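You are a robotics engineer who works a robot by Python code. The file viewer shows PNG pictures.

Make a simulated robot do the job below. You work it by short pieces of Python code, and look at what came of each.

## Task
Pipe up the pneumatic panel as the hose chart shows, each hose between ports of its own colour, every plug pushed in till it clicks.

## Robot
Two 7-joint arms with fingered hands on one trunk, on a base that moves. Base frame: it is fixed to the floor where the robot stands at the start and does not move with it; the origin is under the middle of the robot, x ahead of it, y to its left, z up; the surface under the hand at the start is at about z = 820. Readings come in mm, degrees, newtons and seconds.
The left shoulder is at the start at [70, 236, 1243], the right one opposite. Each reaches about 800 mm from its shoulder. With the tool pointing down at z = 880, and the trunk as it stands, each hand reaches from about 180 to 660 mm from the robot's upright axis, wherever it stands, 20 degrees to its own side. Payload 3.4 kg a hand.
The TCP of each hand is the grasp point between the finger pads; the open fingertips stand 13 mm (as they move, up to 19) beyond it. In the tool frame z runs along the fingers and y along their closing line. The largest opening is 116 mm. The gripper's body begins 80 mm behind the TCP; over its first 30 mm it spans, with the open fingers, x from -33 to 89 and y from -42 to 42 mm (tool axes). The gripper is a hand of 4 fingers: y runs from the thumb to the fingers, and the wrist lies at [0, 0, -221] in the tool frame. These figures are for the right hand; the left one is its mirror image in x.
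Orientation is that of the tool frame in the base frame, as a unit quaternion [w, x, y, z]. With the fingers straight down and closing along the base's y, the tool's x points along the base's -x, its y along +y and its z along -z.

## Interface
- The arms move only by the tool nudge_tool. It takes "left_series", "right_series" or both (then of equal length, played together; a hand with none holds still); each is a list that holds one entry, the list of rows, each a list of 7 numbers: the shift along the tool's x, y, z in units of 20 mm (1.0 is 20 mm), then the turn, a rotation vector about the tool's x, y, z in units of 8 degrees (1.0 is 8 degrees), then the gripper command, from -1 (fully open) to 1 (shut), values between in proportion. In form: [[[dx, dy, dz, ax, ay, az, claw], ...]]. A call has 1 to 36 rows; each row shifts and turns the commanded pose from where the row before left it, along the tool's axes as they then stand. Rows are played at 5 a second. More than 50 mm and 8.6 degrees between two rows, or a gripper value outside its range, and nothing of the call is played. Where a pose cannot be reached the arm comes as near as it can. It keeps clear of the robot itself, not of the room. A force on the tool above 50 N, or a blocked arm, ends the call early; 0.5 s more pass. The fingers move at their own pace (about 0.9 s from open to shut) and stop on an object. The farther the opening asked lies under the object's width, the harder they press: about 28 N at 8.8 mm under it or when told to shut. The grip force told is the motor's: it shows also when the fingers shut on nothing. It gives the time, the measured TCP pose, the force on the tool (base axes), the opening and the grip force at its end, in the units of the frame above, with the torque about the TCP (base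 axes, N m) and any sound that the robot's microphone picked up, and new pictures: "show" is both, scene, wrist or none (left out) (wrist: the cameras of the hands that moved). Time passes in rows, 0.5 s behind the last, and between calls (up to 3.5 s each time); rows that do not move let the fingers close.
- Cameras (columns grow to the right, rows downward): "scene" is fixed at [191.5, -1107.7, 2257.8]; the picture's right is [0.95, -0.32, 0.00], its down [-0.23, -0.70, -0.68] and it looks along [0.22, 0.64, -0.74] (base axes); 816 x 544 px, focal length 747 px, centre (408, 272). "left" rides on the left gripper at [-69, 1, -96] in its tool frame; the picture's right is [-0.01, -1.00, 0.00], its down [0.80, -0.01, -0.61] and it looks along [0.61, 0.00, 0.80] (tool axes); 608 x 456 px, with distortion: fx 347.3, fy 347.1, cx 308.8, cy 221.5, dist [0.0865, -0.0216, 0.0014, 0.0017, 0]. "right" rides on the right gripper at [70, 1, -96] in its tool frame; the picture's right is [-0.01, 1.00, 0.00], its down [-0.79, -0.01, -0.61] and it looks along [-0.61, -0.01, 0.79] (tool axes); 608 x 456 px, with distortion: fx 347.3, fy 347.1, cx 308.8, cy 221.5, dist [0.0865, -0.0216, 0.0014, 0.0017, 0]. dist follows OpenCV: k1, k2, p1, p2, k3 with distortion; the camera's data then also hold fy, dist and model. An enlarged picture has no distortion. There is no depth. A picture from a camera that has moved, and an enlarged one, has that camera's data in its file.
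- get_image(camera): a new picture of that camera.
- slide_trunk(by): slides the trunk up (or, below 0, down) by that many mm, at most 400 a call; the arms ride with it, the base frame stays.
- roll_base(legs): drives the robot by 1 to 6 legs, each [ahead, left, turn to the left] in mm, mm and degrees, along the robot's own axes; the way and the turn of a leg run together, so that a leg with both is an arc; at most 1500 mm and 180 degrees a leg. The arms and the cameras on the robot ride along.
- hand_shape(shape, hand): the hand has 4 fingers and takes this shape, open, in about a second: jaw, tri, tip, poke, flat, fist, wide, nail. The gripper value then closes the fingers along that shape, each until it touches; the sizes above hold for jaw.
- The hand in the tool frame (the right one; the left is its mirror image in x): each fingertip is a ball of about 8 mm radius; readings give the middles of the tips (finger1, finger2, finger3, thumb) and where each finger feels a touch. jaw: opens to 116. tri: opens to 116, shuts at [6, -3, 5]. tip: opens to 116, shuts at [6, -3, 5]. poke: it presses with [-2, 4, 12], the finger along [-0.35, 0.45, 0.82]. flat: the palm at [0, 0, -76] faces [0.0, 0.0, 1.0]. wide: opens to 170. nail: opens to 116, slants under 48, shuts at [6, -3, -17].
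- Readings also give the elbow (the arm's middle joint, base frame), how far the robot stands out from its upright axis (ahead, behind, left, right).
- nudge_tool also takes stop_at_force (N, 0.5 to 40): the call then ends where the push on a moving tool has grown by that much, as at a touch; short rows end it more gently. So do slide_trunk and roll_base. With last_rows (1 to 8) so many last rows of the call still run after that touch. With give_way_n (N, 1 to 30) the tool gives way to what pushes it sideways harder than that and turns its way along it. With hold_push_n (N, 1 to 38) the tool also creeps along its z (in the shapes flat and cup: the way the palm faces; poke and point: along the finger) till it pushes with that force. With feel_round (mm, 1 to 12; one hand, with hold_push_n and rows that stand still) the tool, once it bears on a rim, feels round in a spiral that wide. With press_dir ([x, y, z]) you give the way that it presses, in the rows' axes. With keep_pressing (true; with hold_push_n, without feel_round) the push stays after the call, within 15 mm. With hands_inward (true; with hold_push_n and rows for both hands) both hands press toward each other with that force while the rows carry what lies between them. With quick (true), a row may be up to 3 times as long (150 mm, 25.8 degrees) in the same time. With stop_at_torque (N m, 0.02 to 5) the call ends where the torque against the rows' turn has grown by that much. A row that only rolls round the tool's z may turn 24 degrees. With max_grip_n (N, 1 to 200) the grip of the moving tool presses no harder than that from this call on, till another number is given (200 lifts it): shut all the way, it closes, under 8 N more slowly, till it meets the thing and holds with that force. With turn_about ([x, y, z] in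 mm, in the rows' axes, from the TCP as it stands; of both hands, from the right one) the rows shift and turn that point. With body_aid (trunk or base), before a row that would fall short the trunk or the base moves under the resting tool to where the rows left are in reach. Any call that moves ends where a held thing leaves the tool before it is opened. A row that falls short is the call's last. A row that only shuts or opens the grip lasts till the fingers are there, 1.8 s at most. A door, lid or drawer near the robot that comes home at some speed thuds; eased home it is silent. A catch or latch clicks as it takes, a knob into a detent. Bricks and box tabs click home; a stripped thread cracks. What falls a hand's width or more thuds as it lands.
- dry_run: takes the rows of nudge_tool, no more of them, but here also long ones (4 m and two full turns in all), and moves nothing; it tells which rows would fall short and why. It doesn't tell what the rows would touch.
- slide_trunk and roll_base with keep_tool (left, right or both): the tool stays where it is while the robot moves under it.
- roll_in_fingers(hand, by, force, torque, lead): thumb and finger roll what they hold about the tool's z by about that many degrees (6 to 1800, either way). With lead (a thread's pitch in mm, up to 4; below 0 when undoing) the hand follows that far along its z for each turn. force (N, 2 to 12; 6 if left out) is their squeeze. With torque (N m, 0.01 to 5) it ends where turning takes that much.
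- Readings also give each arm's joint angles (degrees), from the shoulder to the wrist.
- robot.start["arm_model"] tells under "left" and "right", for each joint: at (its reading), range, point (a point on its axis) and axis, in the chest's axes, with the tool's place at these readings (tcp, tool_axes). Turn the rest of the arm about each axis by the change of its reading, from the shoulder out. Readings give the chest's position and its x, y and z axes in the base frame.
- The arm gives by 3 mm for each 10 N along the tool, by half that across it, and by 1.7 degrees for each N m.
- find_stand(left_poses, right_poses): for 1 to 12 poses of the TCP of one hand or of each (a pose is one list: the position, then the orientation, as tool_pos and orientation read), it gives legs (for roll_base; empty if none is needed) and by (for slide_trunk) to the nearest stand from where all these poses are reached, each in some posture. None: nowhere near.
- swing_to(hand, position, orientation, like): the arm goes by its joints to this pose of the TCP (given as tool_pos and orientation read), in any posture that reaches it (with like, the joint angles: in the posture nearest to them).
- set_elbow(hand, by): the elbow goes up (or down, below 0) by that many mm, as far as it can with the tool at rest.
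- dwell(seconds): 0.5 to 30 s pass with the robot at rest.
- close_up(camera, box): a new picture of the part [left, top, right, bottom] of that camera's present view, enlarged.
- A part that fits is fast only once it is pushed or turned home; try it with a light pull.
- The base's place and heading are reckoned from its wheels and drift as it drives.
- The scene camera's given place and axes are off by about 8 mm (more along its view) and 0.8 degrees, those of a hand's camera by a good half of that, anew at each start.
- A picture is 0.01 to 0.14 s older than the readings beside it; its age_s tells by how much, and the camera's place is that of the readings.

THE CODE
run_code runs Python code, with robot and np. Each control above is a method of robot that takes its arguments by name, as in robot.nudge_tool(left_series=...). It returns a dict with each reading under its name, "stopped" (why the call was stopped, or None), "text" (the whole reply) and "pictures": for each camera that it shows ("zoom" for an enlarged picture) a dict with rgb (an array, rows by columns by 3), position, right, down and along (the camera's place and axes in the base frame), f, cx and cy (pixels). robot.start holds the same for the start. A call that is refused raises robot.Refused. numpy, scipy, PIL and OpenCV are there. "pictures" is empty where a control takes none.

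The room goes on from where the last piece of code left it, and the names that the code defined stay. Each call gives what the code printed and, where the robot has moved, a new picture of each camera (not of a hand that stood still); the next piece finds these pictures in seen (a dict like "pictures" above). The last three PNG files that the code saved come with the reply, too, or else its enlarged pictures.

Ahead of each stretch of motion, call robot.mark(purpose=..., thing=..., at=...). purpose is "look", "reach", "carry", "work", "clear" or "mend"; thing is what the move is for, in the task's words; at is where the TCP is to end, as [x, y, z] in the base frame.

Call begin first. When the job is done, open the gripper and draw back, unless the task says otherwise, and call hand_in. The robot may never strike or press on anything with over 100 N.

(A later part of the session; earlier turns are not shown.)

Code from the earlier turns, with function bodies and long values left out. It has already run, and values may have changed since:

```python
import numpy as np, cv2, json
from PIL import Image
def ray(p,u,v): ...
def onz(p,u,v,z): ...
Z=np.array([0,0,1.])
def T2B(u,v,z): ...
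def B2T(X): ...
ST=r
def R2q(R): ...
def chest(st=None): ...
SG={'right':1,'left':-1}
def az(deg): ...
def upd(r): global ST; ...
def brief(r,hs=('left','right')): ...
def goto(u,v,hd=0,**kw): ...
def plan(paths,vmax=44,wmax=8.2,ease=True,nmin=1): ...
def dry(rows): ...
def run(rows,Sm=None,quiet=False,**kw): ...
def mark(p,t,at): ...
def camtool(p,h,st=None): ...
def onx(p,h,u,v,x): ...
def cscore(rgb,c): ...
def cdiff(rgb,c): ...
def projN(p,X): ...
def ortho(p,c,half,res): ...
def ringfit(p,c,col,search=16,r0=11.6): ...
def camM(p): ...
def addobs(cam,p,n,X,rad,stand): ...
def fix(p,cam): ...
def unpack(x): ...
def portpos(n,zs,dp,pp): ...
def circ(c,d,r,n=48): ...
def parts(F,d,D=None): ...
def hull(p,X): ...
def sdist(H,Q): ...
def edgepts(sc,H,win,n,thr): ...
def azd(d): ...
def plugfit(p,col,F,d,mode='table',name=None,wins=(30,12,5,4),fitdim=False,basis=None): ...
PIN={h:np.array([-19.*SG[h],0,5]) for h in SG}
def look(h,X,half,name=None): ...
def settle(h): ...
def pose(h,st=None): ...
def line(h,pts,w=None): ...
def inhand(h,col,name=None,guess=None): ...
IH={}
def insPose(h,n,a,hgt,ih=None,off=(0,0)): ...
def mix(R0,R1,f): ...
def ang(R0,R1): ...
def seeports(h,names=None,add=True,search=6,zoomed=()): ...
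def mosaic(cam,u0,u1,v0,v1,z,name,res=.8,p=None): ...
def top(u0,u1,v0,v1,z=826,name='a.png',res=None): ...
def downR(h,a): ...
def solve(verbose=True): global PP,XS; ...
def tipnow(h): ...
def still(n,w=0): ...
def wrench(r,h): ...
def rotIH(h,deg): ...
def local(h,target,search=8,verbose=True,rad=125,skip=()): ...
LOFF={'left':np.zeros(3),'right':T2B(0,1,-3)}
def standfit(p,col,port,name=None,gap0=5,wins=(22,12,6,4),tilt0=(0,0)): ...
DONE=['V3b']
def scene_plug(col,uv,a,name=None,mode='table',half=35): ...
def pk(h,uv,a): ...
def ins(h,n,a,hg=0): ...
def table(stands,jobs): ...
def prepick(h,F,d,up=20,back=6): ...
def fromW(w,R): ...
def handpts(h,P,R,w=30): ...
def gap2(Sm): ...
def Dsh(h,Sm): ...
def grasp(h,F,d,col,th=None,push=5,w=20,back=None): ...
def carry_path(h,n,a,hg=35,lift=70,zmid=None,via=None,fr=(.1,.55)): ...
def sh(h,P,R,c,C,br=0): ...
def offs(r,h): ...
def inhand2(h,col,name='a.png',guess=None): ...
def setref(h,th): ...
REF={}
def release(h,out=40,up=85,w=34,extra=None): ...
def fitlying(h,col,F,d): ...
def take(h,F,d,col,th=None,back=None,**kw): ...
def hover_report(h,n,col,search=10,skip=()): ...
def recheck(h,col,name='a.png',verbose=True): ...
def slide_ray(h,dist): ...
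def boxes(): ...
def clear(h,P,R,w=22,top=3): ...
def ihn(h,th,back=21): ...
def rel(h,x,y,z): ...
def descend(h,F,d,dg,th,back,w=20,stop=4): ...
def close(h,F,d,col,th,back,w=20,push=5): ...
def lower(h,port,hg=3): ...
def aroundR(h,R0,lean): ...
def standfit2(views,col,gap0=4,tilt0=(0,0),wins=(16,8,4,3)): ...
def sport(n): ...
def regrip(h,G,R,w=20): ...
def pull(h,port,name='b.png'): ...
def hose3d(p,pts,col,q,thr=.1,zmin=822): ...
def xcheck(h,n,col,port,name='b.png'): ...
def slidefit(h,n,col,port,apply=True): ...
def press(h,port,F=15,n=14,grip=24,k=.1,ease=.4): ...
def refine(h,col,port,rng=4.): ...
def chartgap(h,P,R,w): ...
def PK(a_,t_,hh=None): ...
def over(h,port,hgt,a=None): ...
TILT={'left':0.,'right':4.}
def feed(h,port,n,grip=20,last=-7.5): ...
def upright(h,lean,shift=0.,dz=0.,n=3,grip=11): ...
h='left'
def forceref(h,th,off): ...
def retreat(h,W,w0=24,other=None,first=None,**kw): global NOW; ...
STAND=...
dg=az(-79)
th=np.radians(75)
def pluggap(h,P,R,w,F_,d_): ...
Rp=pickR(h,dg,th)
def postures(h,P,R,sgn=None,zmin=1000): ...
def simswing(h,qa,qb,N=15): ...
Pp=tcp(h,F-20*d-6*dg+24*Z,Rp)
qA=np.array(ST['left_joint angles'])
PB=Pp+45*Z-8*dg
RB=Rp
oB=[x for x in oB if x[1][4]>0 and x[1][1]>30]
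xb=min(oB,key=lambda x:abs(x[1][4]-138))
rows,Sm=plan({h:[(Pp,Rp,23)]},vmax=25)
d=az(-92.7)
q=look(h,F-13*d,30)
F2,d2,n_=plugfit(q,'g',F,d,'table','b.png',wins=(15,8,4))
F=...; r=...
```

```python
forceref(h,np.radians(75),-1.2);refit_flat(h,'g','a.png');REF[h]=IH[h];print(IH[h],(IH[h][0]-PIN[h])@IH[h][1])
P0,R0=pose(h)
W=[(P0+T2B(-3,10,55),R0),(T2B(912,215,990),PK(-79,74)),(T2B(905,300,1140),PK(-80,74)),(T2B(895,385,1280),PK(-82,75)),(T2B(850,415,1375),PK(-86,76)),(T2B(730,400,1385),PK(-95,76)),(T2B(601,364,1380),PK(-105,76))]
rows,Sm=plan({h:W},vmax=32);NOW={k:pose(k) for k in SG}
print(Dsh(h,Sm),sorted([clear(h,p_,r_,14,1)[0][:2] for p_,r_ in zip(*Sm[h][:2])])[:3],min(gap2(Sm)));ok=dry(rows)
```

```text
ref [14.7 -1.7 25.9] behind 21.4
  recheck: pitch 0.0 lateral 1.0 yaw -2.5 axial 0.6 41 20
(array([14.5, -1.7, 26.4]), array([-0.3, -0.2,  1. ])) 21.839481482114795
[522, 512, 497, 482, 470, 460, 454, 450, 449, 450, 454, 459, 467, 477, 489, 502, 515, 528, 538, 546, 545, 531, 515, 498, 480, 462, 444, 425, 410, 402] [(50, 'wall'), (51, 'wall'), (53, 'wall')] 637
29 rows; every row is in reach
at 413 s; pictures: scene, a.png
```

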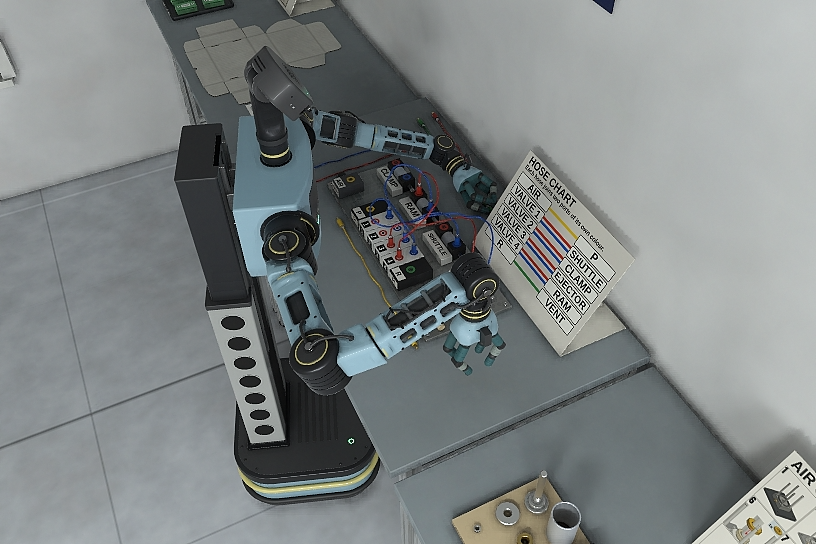

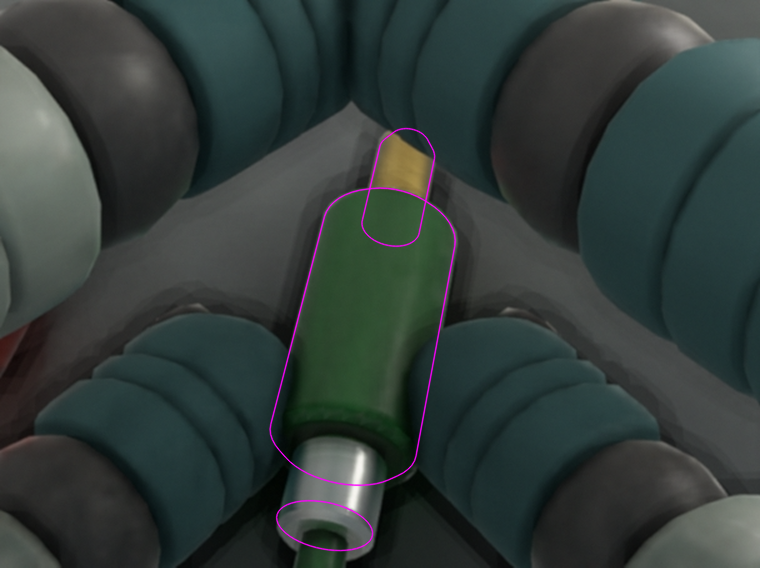

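```python
mark('carry','green hose to port R',W[4][0])
rows,Sm=plan({h:W[:4]+[(T2B(870,415,1375),PK(-84,76))]},vmax=34);r=run(rows,Sm);offs(r,h)
recheck(h,'g','a.png');q=look('scene',T2B(870,480,1080),330,'b.png')
```

```text
t 417.9 stopped: None
  left T [ 872.7  415.8 1373.3] F [0.8, -0.6, -0.1] M [-0.03, -0.01, -0.02] w 1.1 g 11.9 q [97.8, 61.7, -22.8, 45.8, 118.0, -113.0, 46.0]
  * left_touch : [None, [19.1, 7.9, 4.2], [18.6, -4.8, 5.3], None]
  * left joints allow a turn about the tool's z of : [220.0, -130.0]
  err left [ 4.2  1.2 -1.9] 0.4
  touch offset 0.1 -> axis offset 0.3 (toward camera +), z 4.8, sep 11.3
  recheck: pitch -5.1 lateral -0.5 yaw 5.5 axial 0.0 61 20
at 419 s; pictures: scene, left, a.png, b.png
```

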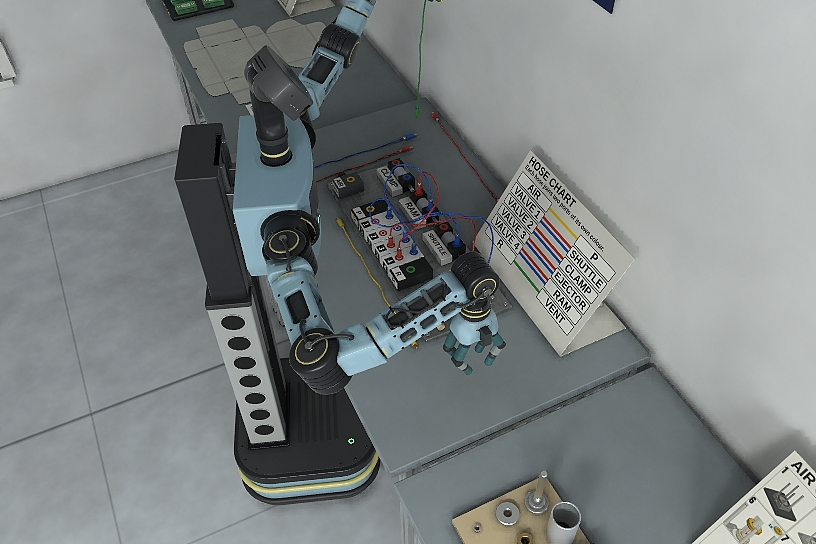

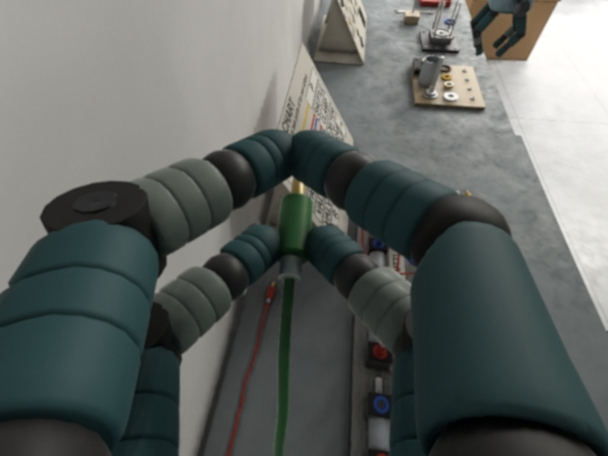

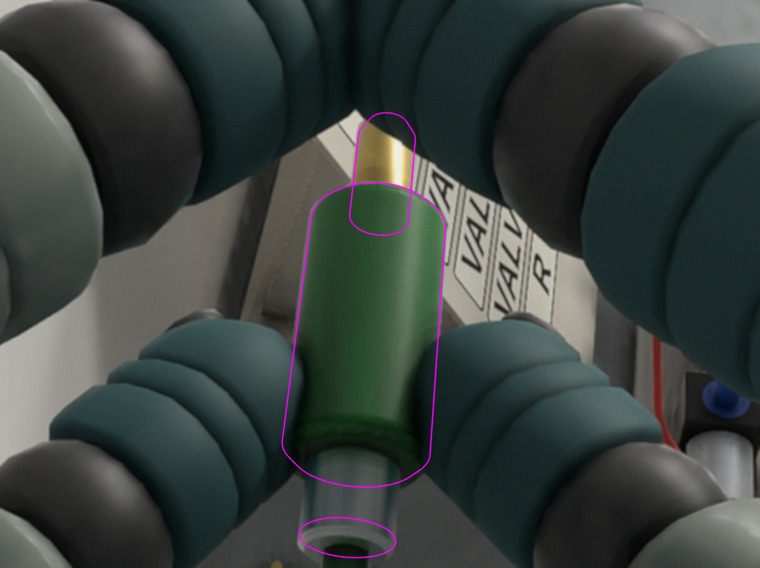

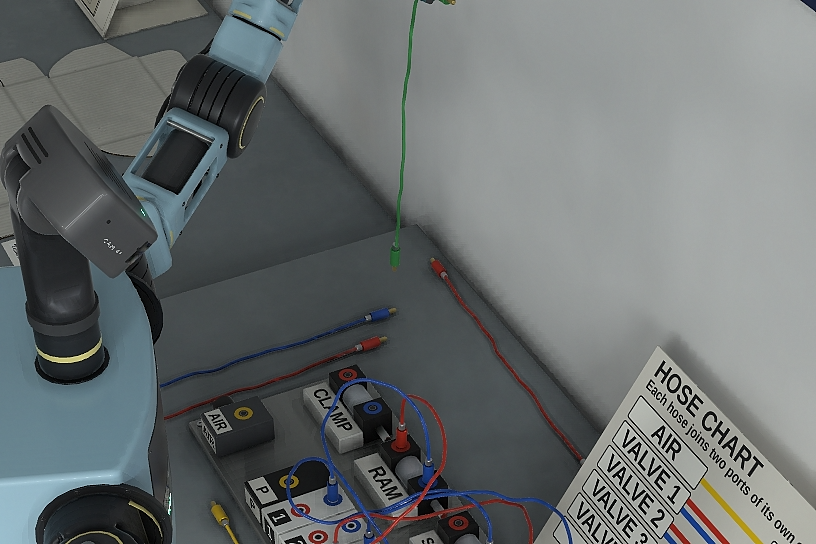

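```python
o,dd=ray(q,395,270);oT,dT=B2T(o),B2T(dd)
for uu in(845,860,875):print((oT+dT*(uu-oT[0])/dT[0]).round(0))
pl_=fix(robot.get_image(camera='left')['pictures']['left'],'left');Image.fromarray(pl_['rgb']).save('a.png')
rows,Sm=plan({h:W[5:]},vmax=28);print(Dsh(h,Sm));ok=dry(rows)
```

```text
[845. 470. 973.]
[860. 500. 950.]
[875. 529. 926.]
[556, 549, 537, 524, 510, 497, 483, 468, 453, 437, 420, 408, 401]
12 rows; every row is in reach
at 423 s; pictures: scene, a.png
```

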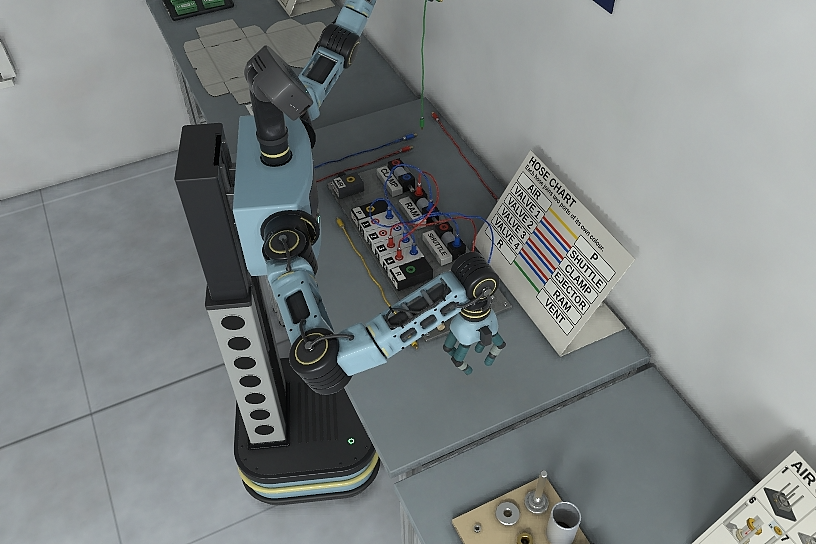

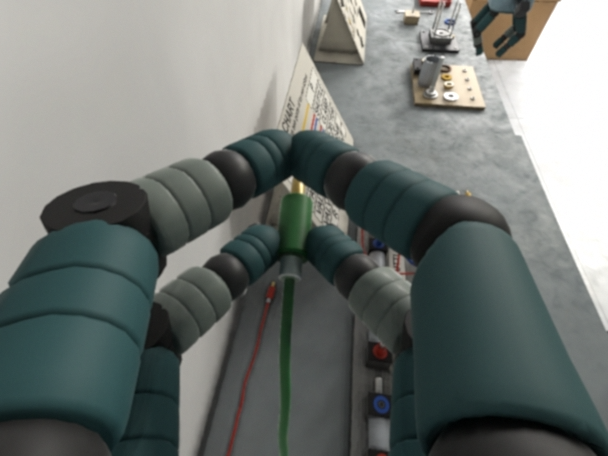

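```python
r=run(rows,Sm);offs(r,h)
r=goto(222,40,0);STAND+=1
P,R=pose(h);print(B2T(P),azd(R[:,2]),r['left_joint angles'],B2T(pose('right')[0]))
q=look('scene',T2B(450,350,1050),330,'b.png')
```

```text
t 427.3 stopped: None
  left T [ 598.7  363.8 1381.3] F [-0.2, 0.1, -0.6] M [-0.02, 0.02, 0.02] w 1.1 g 11.9 q [47.6, 66.4, 34.8, 104.6, 154.2, -102.7, 84.6]
  * left_touch : [None, [20.0, 7.9, 4.7], [18.8, -5.1, 4.9], None]
  * left joints allow a turn about the tool's z of : [270.0, -100.0]
  err left [-2.5 -2.2 -0.3] 0.4
  touch offset -0.4 -> axis offset -1.0 (toward camera +), z 4.8, sep 10.8
base at [224.5  43.8   0. ] 0.09999999999999964 None
[ 437.1  345.1 1378.2] -84.77951271701923 [47.7, 66.7, 34.5, 104.5, 154.3, -102.8, 84.5] [ 635.  -402.5 1072. ]
at 430 s; pictures: scene, right, left, b.png
```

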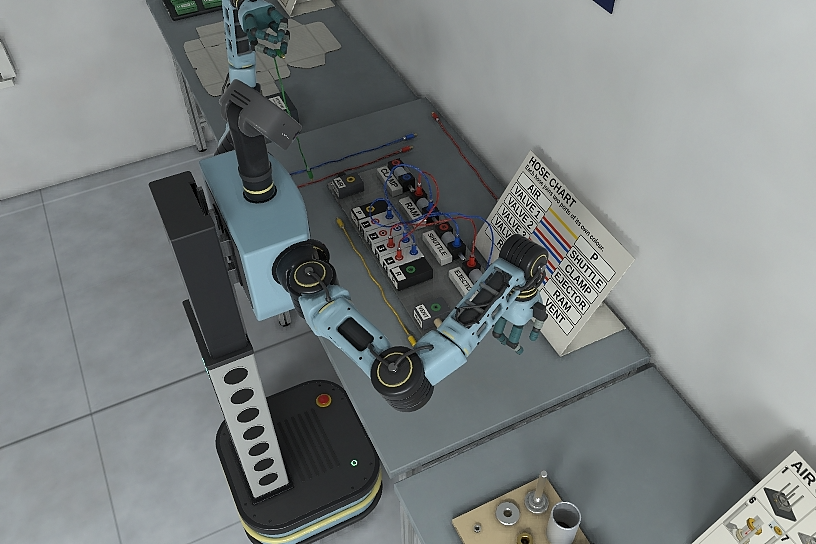

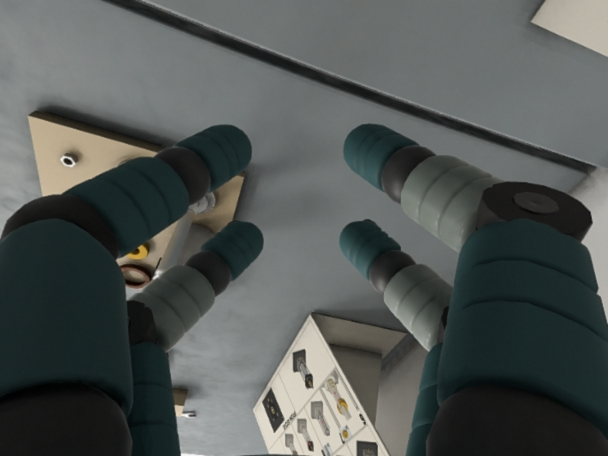

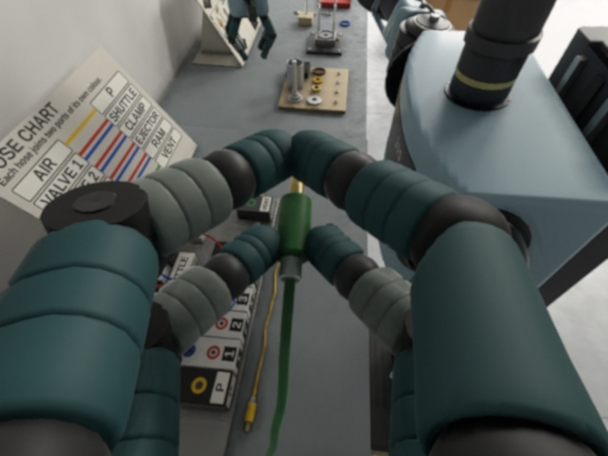

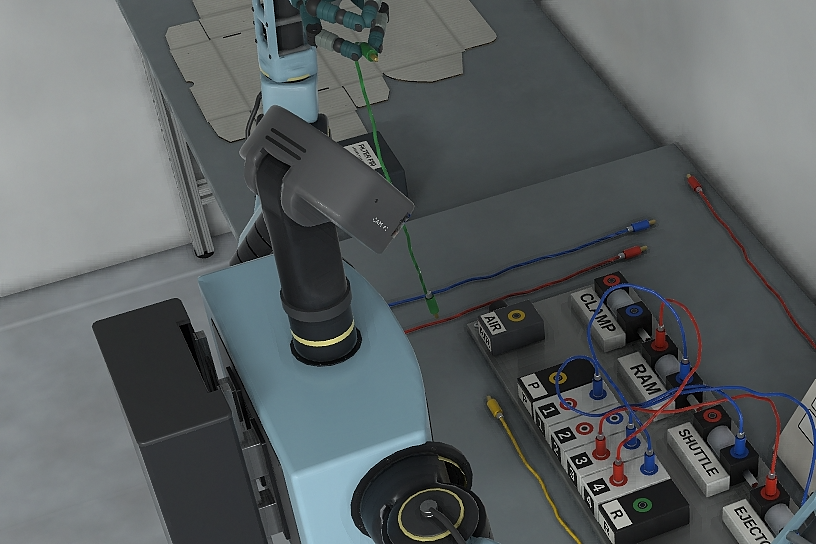

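```python
n='R';LOFF[h]=T2B(1,-2,-1);c,C=chest()
Pi,Ri=insPose(h,n,-58,38);Pi=Pi+LOFF[h];print(clear(h,Pi-50*Z,Ri),sh(h,Pi,Ri,c,C))
W=[(T2B(425,338,1262),PK(-92,73)),(T2B(475,240,1185),PK(-106,60)),(T2B(535,125,1085),PK(-98,40)),(T2B(592,42,995),PK(-72,2)),(Pi,Ri)]
rows,Sm=plan({h:W},vmax=32,wmax=7.5);NOW={k:pose(k) for k in SG}
print(Dsh(h,Sm),sorted([clear(h,p_,r_,14,1)[0][:2] for p_,r_ in zip(*Sm[h][:2])])[:3],min(gap2(Sm)));ok=dry(rows)
```

```text
[(2, 'valves', 18), (27, 'plugV4b', 4), (34, 'plugV4r', 0)] 17/17
[399, 389, 371, 355, 342, 330, 317, 308, 303, 295, 285, 278, 274, 273, 276, 285, 298, 315, 336, 359, 387, 419, 452, 477, 490] [(47, 'plugV4b'), (48, 'plugV4r'), (53, 'plugV4r')] 197
24 rows; every row is in reach
at 434 s; pictures: scene
```

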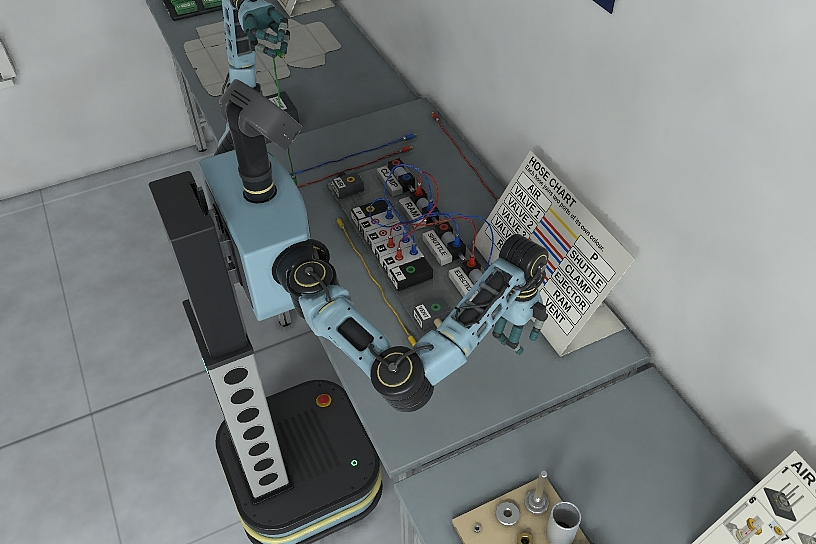

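```python
Pi,Ri=insPose(h,n,-76,38);Pi=Pi+LOFF[h];print(clear(h,Pi-50*Z,Ri),sh(h,Pi,Ri,c,C))
W=[(T2B(428,338,1262),PK(-92,73)),(T2B(475,240,1185),PK(-106,60)),(T2B(535,125,1085),PK(-100,40)),(T2B(588,40,995),PK(-84,2)),(Pi,Ri)]
rows,Sm=plan({h:W},vmax=32,wmax=7.5)
print(min(Dsh(h,Sm)),min(gap2(Sm)))
if dry(rows):
    mark('carry','green hose plug to port R',Pi);r=run(rows,Sm);offs(r,h)
    REF[h]=IH[h];port=hover_report(h,n,'g');top(330,800,-100,600,826,'b.png')
```

```text
[(6, 'valves', 18), (36, 'plugV4b', 2), (39, 'plugV4r', 0)] 16/16
277 187
23 rows; every row is in reach
t 439.5 stopped: None
  left T [607.8  10.1 939.7] F [0.2, 0.1, 0.3] M [-0.02, 0.02, 0.0] w 1.1 g 11.8 q [90.7, -3.3, -97.2, 83.5, 91.6, -103.0, 100.2]
  * left_touch : [None, [19.0, 9.0, 5.9], [19.1, -5.3, 5.4], None]
  * left joints allow a turn about the tool's z of : [270.0, -70.0]
  err left [-3.4  2.2 -0.5] 0.2
  touch offset -0.1 -> axis offset -0.1 (toward camera +), z 5.7, sep 10.8
  recheck: pitch -6.4 lateral 0.2 yaw 2.3 axial 0.1 68 16
  local shift [ 0.5 -1.1 -3.2] rot [0. 0. 0.] [('R', 72, 0.0, 11.49)]
  port - tip [  0.7   2.1 -39.9] dir [  5.8 -10.1 -99.3]
at 440 s; pictures: scene, left, a.png, b.png
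```

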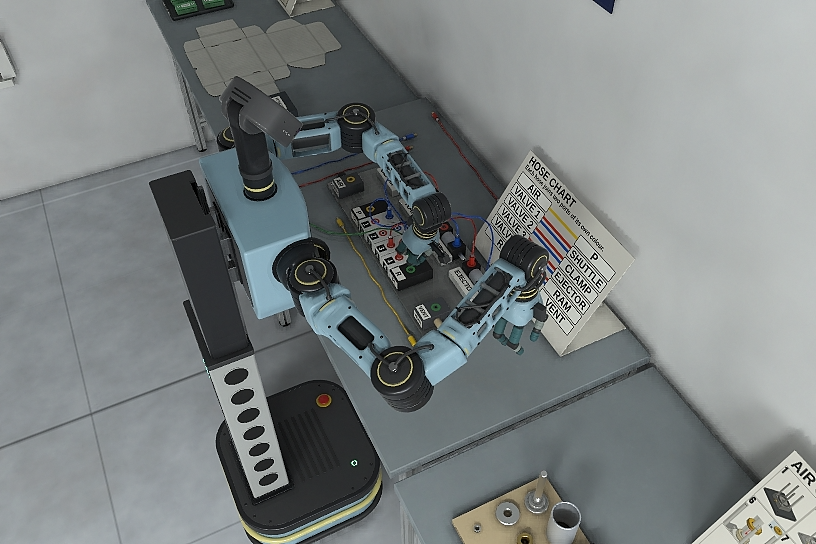

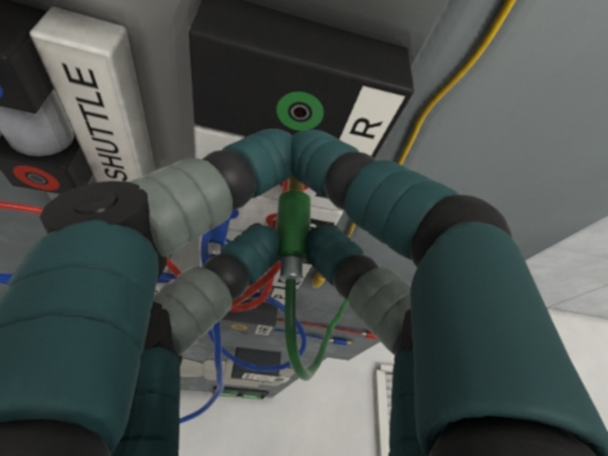

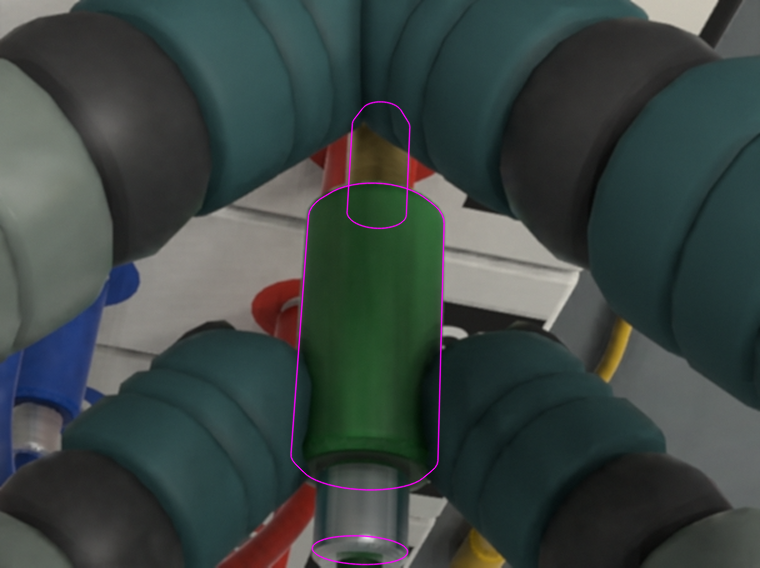

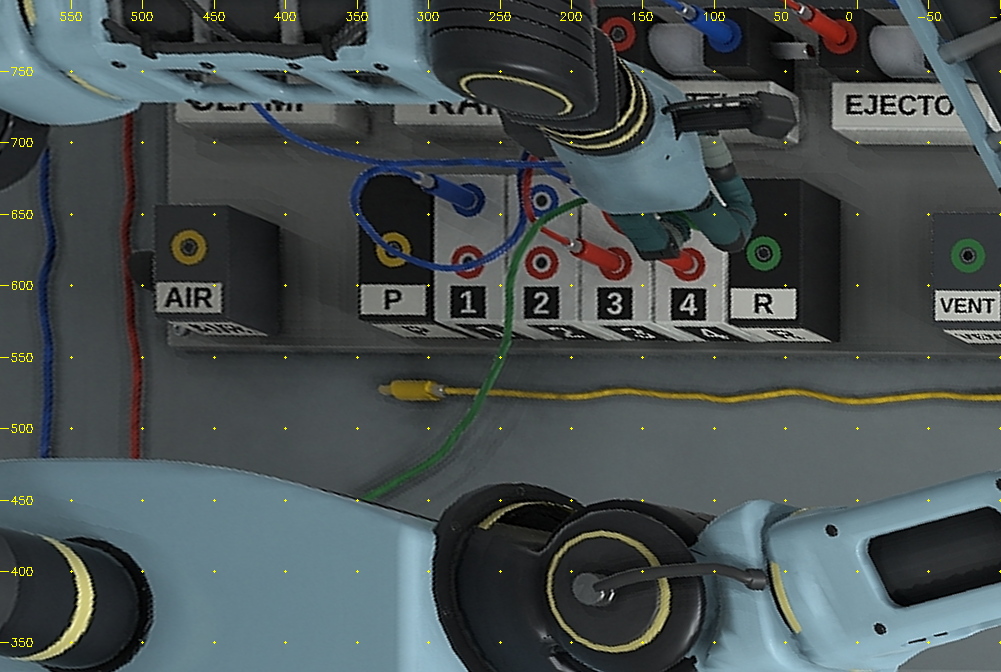

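```python
slide_ray(h,-3.7);TILT[h]=4.
r=lower(h,port,6);offs(r,h);print('lean',np.degrees(np.arccos(-pose(h)[1][2,2])))
q=look(h,port+10*Z,30,'c.png');f_=ringfit(q,port,'g',5,r0=11.4);print(f_ and (B2T(f_[0]-port),f_[1:]))
xcheck(h,n,'g',port);print(B2T(port-tipnow(h)[0]))
```

```text
err left [0.9 1.3 0.1] 0.1
  port - tip [-0.9 -1.2 -6.1] [0.1, -0.1, 0.4]
  touch offset -0.4 -> axis offset -0.8 (toward camera +), z 4.9, sep 10.8
lean 22.392794485763854
None
[-0.9 -1.2 -6.1]
at 441 s; pictures: scene, left, c.png, b.png, a.png
```

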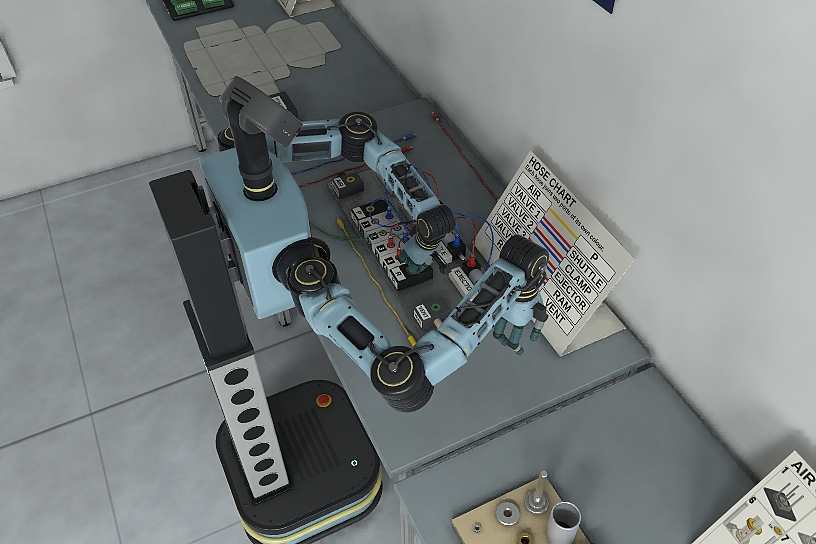

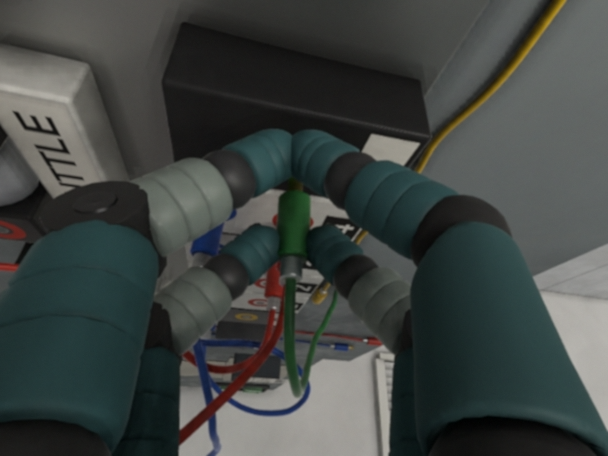

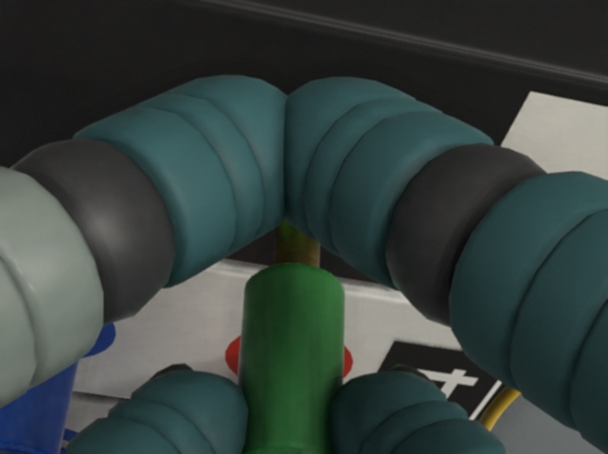

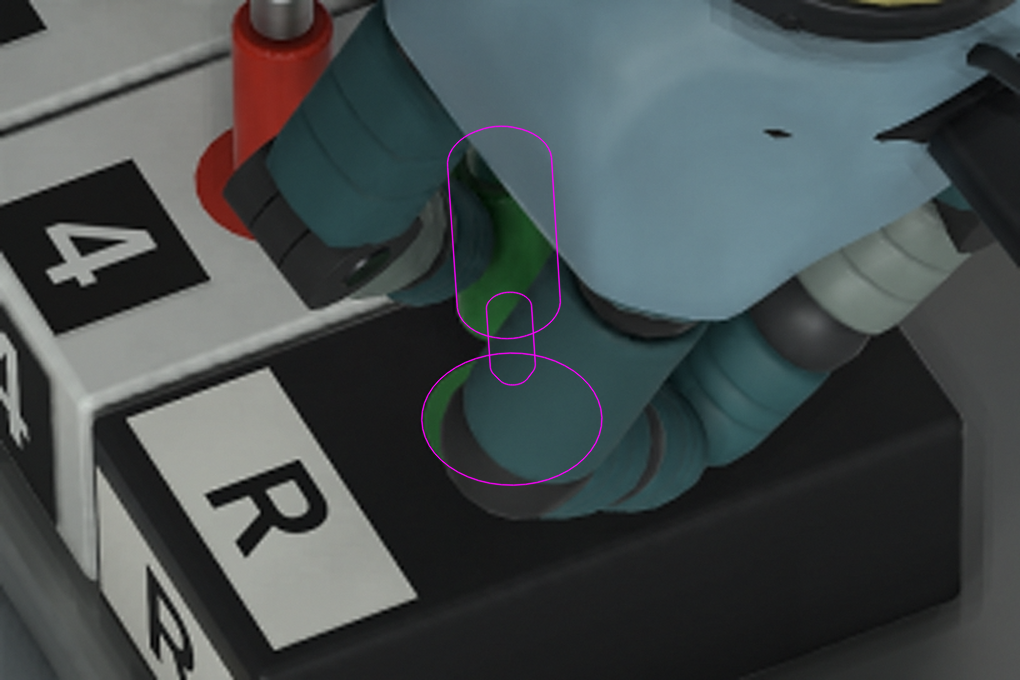

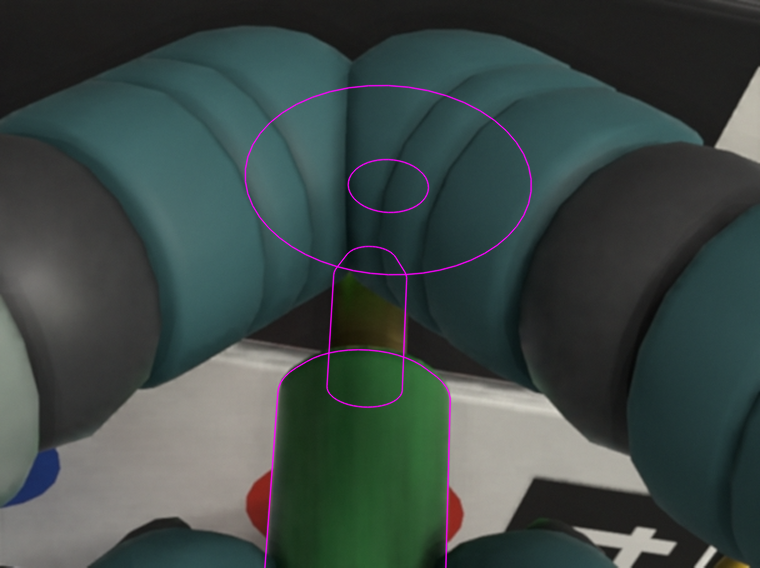

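```python
r,dep=feed(h,port,n,grip=13,last=-6.5);xcheck(h,n,'g',port);wrench(r,h)
```

```text
t 442.5 stopped: None
  left T [609.6  12.6 890.9] F [-0.3, 0.4, 2.9] M [0.09, 0.01, -0.03] w 1.6 g 12.7 q [85.4, -5.8, -101.1, 77.3, 88.9, -101.0, 96.8]
  * left_touch : [None, [19.1, 8.0, 5.4], [19.5, -5.3, 4.9], None]
  * left joints allow a turn about the tool's z of : [260.0, -70.0]
  touch offset -0.3 -> axis offset -0.8 (toward camera +), z 5.2, sep 10.8
  tip - port [ 0.9 -2.1 -4.7]
  F(T) [-0.2  0.4  2.9] tool [ 1.6 -0.1 -2.5] M about pin (Nmm) [ 34.7 -13.8 -32.9]
at 443 s; pictures: scene, left, b.png, a.png
```

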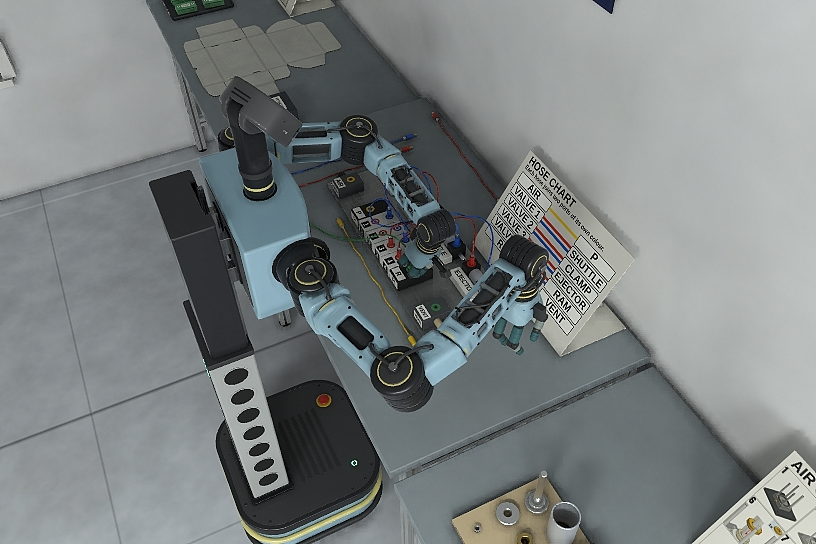

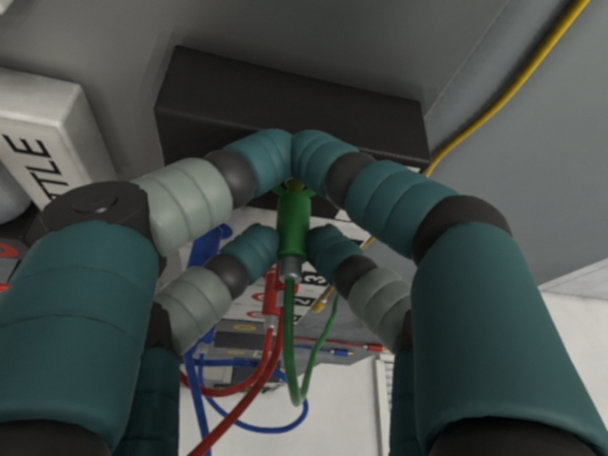

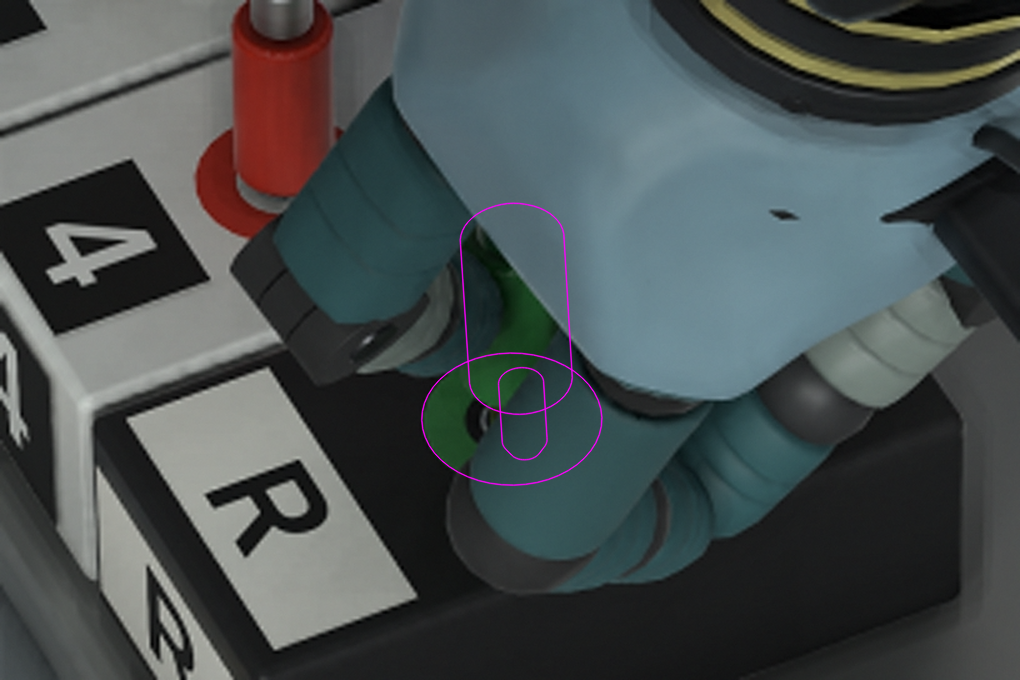

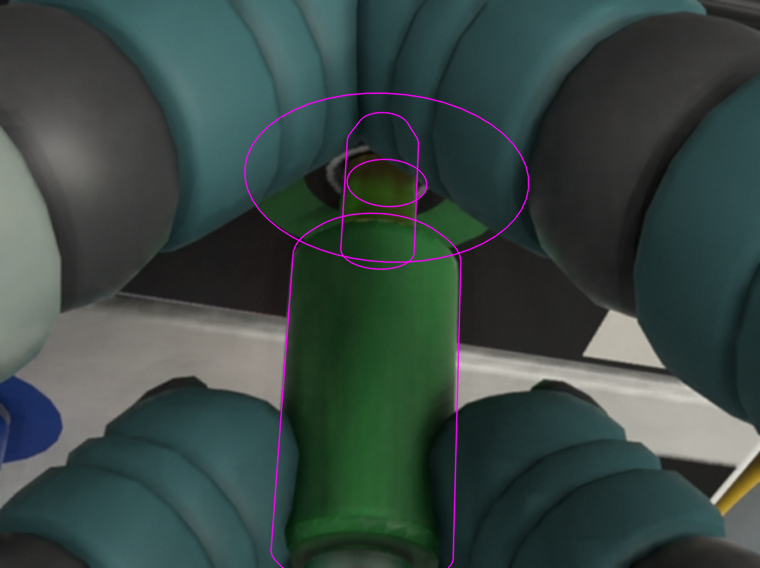

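```python
r=upright(h,11,shift=1.0,dz=-.7);TILT[h]=0.
P,R=pose(h);IH[h]=(R.T@(port+6.5*Z-P),R.T@(-Z));q=look(h,port+15*Z,26,'b.png')
r=run({h:still(2)},max_grip_n=22,quiet=True);o=offs(r,h)
if o is not None and abs(o)<2.2: r=press(h,port,F=20,grip=27,k=0)
```

```text
t 443.7 stopped: None
  left T [609.3  11.7 895. ] F [-1.0, 2.1, 1.0] M [0.08, -0.01, 0.02] w 2.0 g 11.2 q [86.8, 3.6, -99.2, 90.2, 86.8, -91.7, 100.2]
  * left_touch : [None, [19.2, 7.6, 5.1], [19.0, -5.4, 5.3], None]
  * left joints allow a turn about the tool's z of : [270.0, -70.0]
  touch offset -0.1 -> axis offset -0.3 (toward camera +), z 5.2, sep 10.8
lean 11.215446016026524
  touch offset 0.4 -> axis offset 1.1 (toward camera +), z 4.4, sep 10.8
t 447.3 stopped: None
  left T [608.7  11.5 886.1] F [-0.7, 2.1, 19.5] M [0.4, 0.15, 0.0] w 2.0 g 27.3 q [85.7, 3.1, -99.8, 88.9, 86.1, -91.4, 99.5]
  * left_mean force : [-0.07, 1.83, 15.76]
  * left_touch : [None, [18.8, 8.3, 2.8], [19.2, -4.8, 4.5], None]
  * right_mean force : [-0.09, 0.17, 0.02]
  * left joints allow a turn about the tool's z of : [270.0, -70.0]
  * heard : snap
  touch offset -0.0 -> axis offset -0.0 (toward camera +), z 3.6, sep 10.6
  tip - port [ -0.9  -0.1 -14.6]
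at 447 s; pictures: scene, left, b.png, a.png
```

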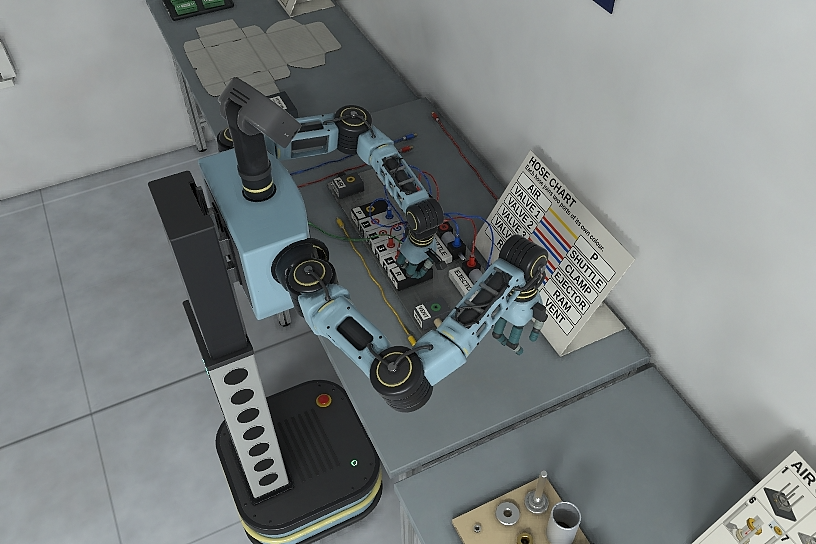

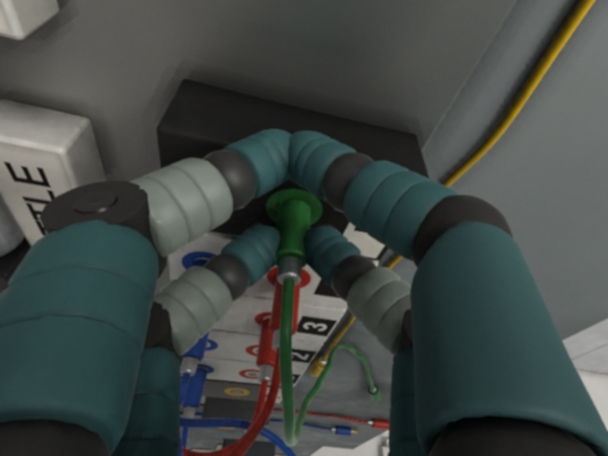

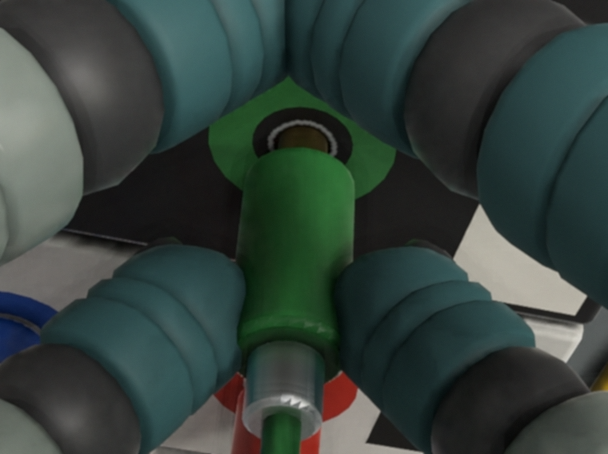

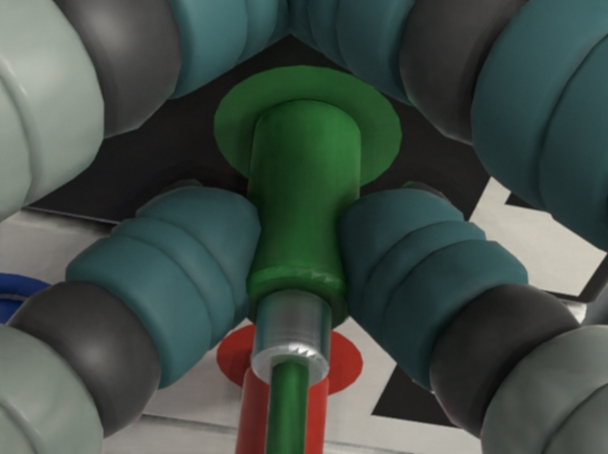

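```python
r=pull(h,port,'a.png');DONE.append(n)
pl_=fix(robot.get_image(camera='left')['pictures']['left'],'left')
X=onz(pl_,373,390,826.5);print(B2T(X))
q=look(h,X,70,'b.png');top(330,700,100,600,826,'c.png')
```

```text
pull: [-0.57, 1.63, -0.55] [0.1, 1.8, -2.9] None tip - port [  0.5  -0.1 -10.2]
[438.7 370.6 826.5]
at 449 s; pictures: scene, left, a.png, b.png, c.png
```

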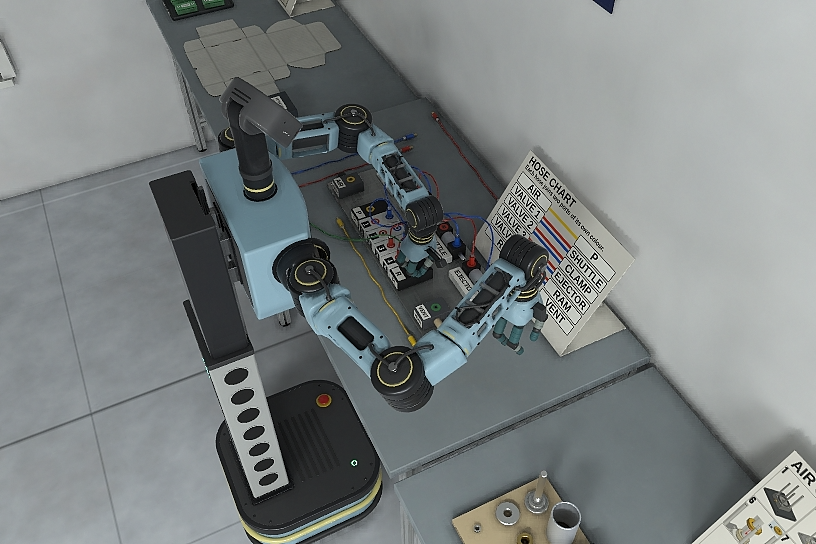

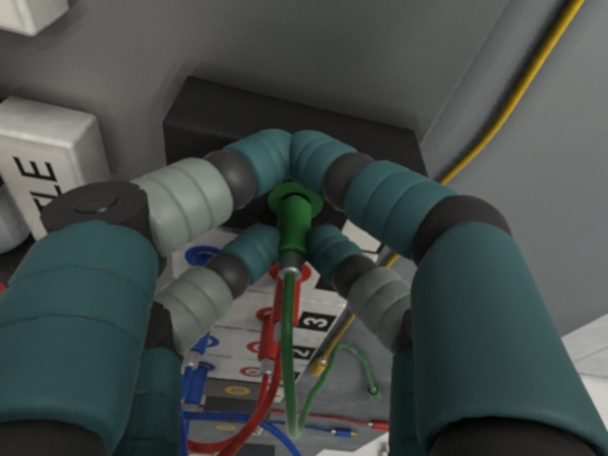

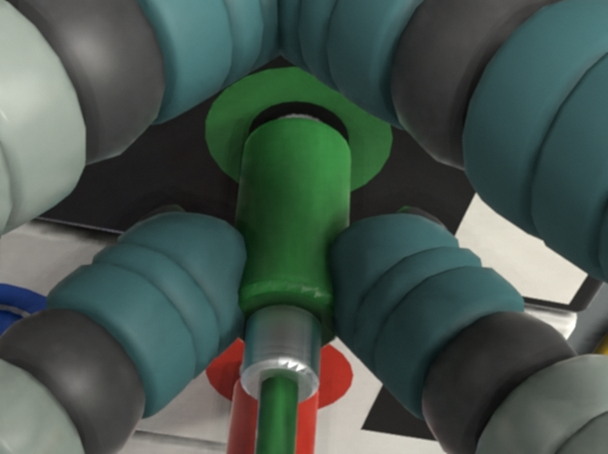

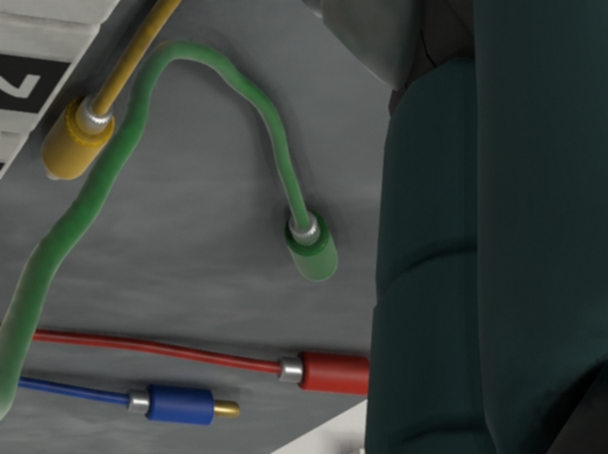

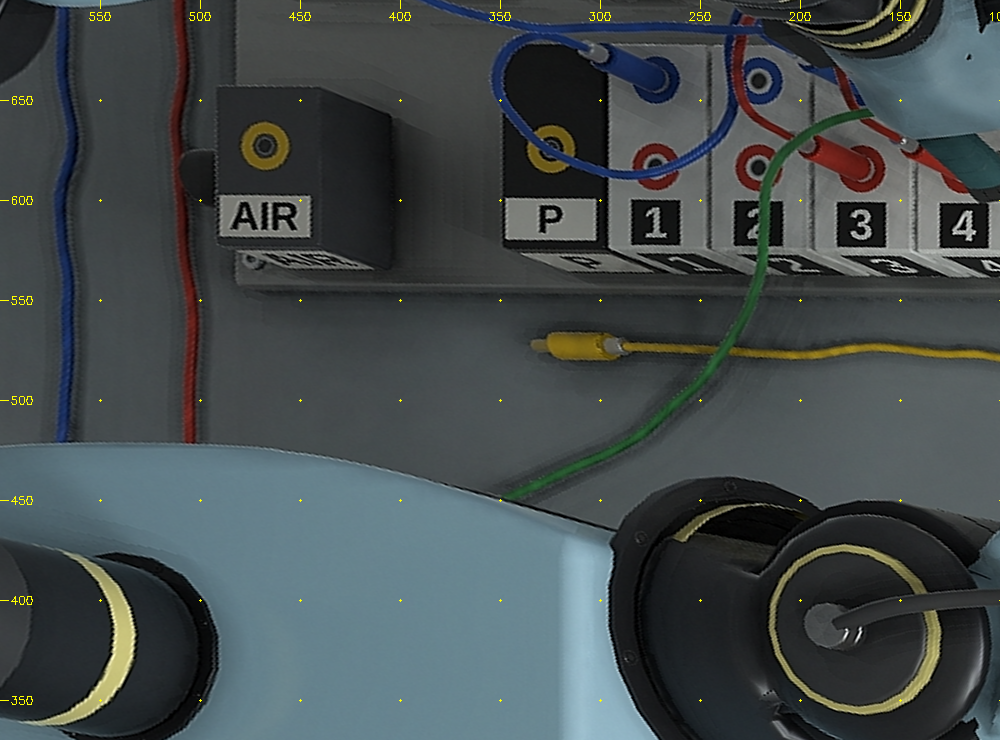

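```python
r=press(h,port,F=20,n=10,grip=27,k=0)
P,R=pose(h);pd=[float(x) for x in R.T@(-Z)]
r=run({h:still(8)},hold_push_n=1.5,press_dir=pd,max_grip_n=20,quiet=True);print(r[h+'_mean force'],r[h+'_ft_force'],r.get('heard'),B2T(tipnow(h)[0]-port));q=look(h,port+15*Z,26,'b.png')
```

```text
t 451.0 stopped: None
  left T [610.2  10.6 885.7] F [-1.2, 1.7, 19.8] M [0.36, 0.12, -0.01] w 2.2 g 27.3 q [85.3, 3.1, -99.4, 88.7, 85.7, -91.7, 99.4]
  * left_mean force : [-0.52, 1.46, 17.08]
  * left_touch : [None, [18.9, 8.3, 3.8], [19.5, -5.3, 5.0], None]
  * right_mean force : [0.22, -0.04, -0.11]
  * left joints allow a turn about the tool's z of : [270.0, -70.0]
  touch offset -0.2 -> axis offset -0.6 (toward camera +), z 4.4, sep 10.4
  tip - port [ -1.1   0.4 -15.9]
[-1.41, 0.34, 5.7] [-1.2, -0.8, 1.6] None [ -0.3  -0.9 -12.7]
at 453 s; pictures: scene, left, a.png, b.png
```

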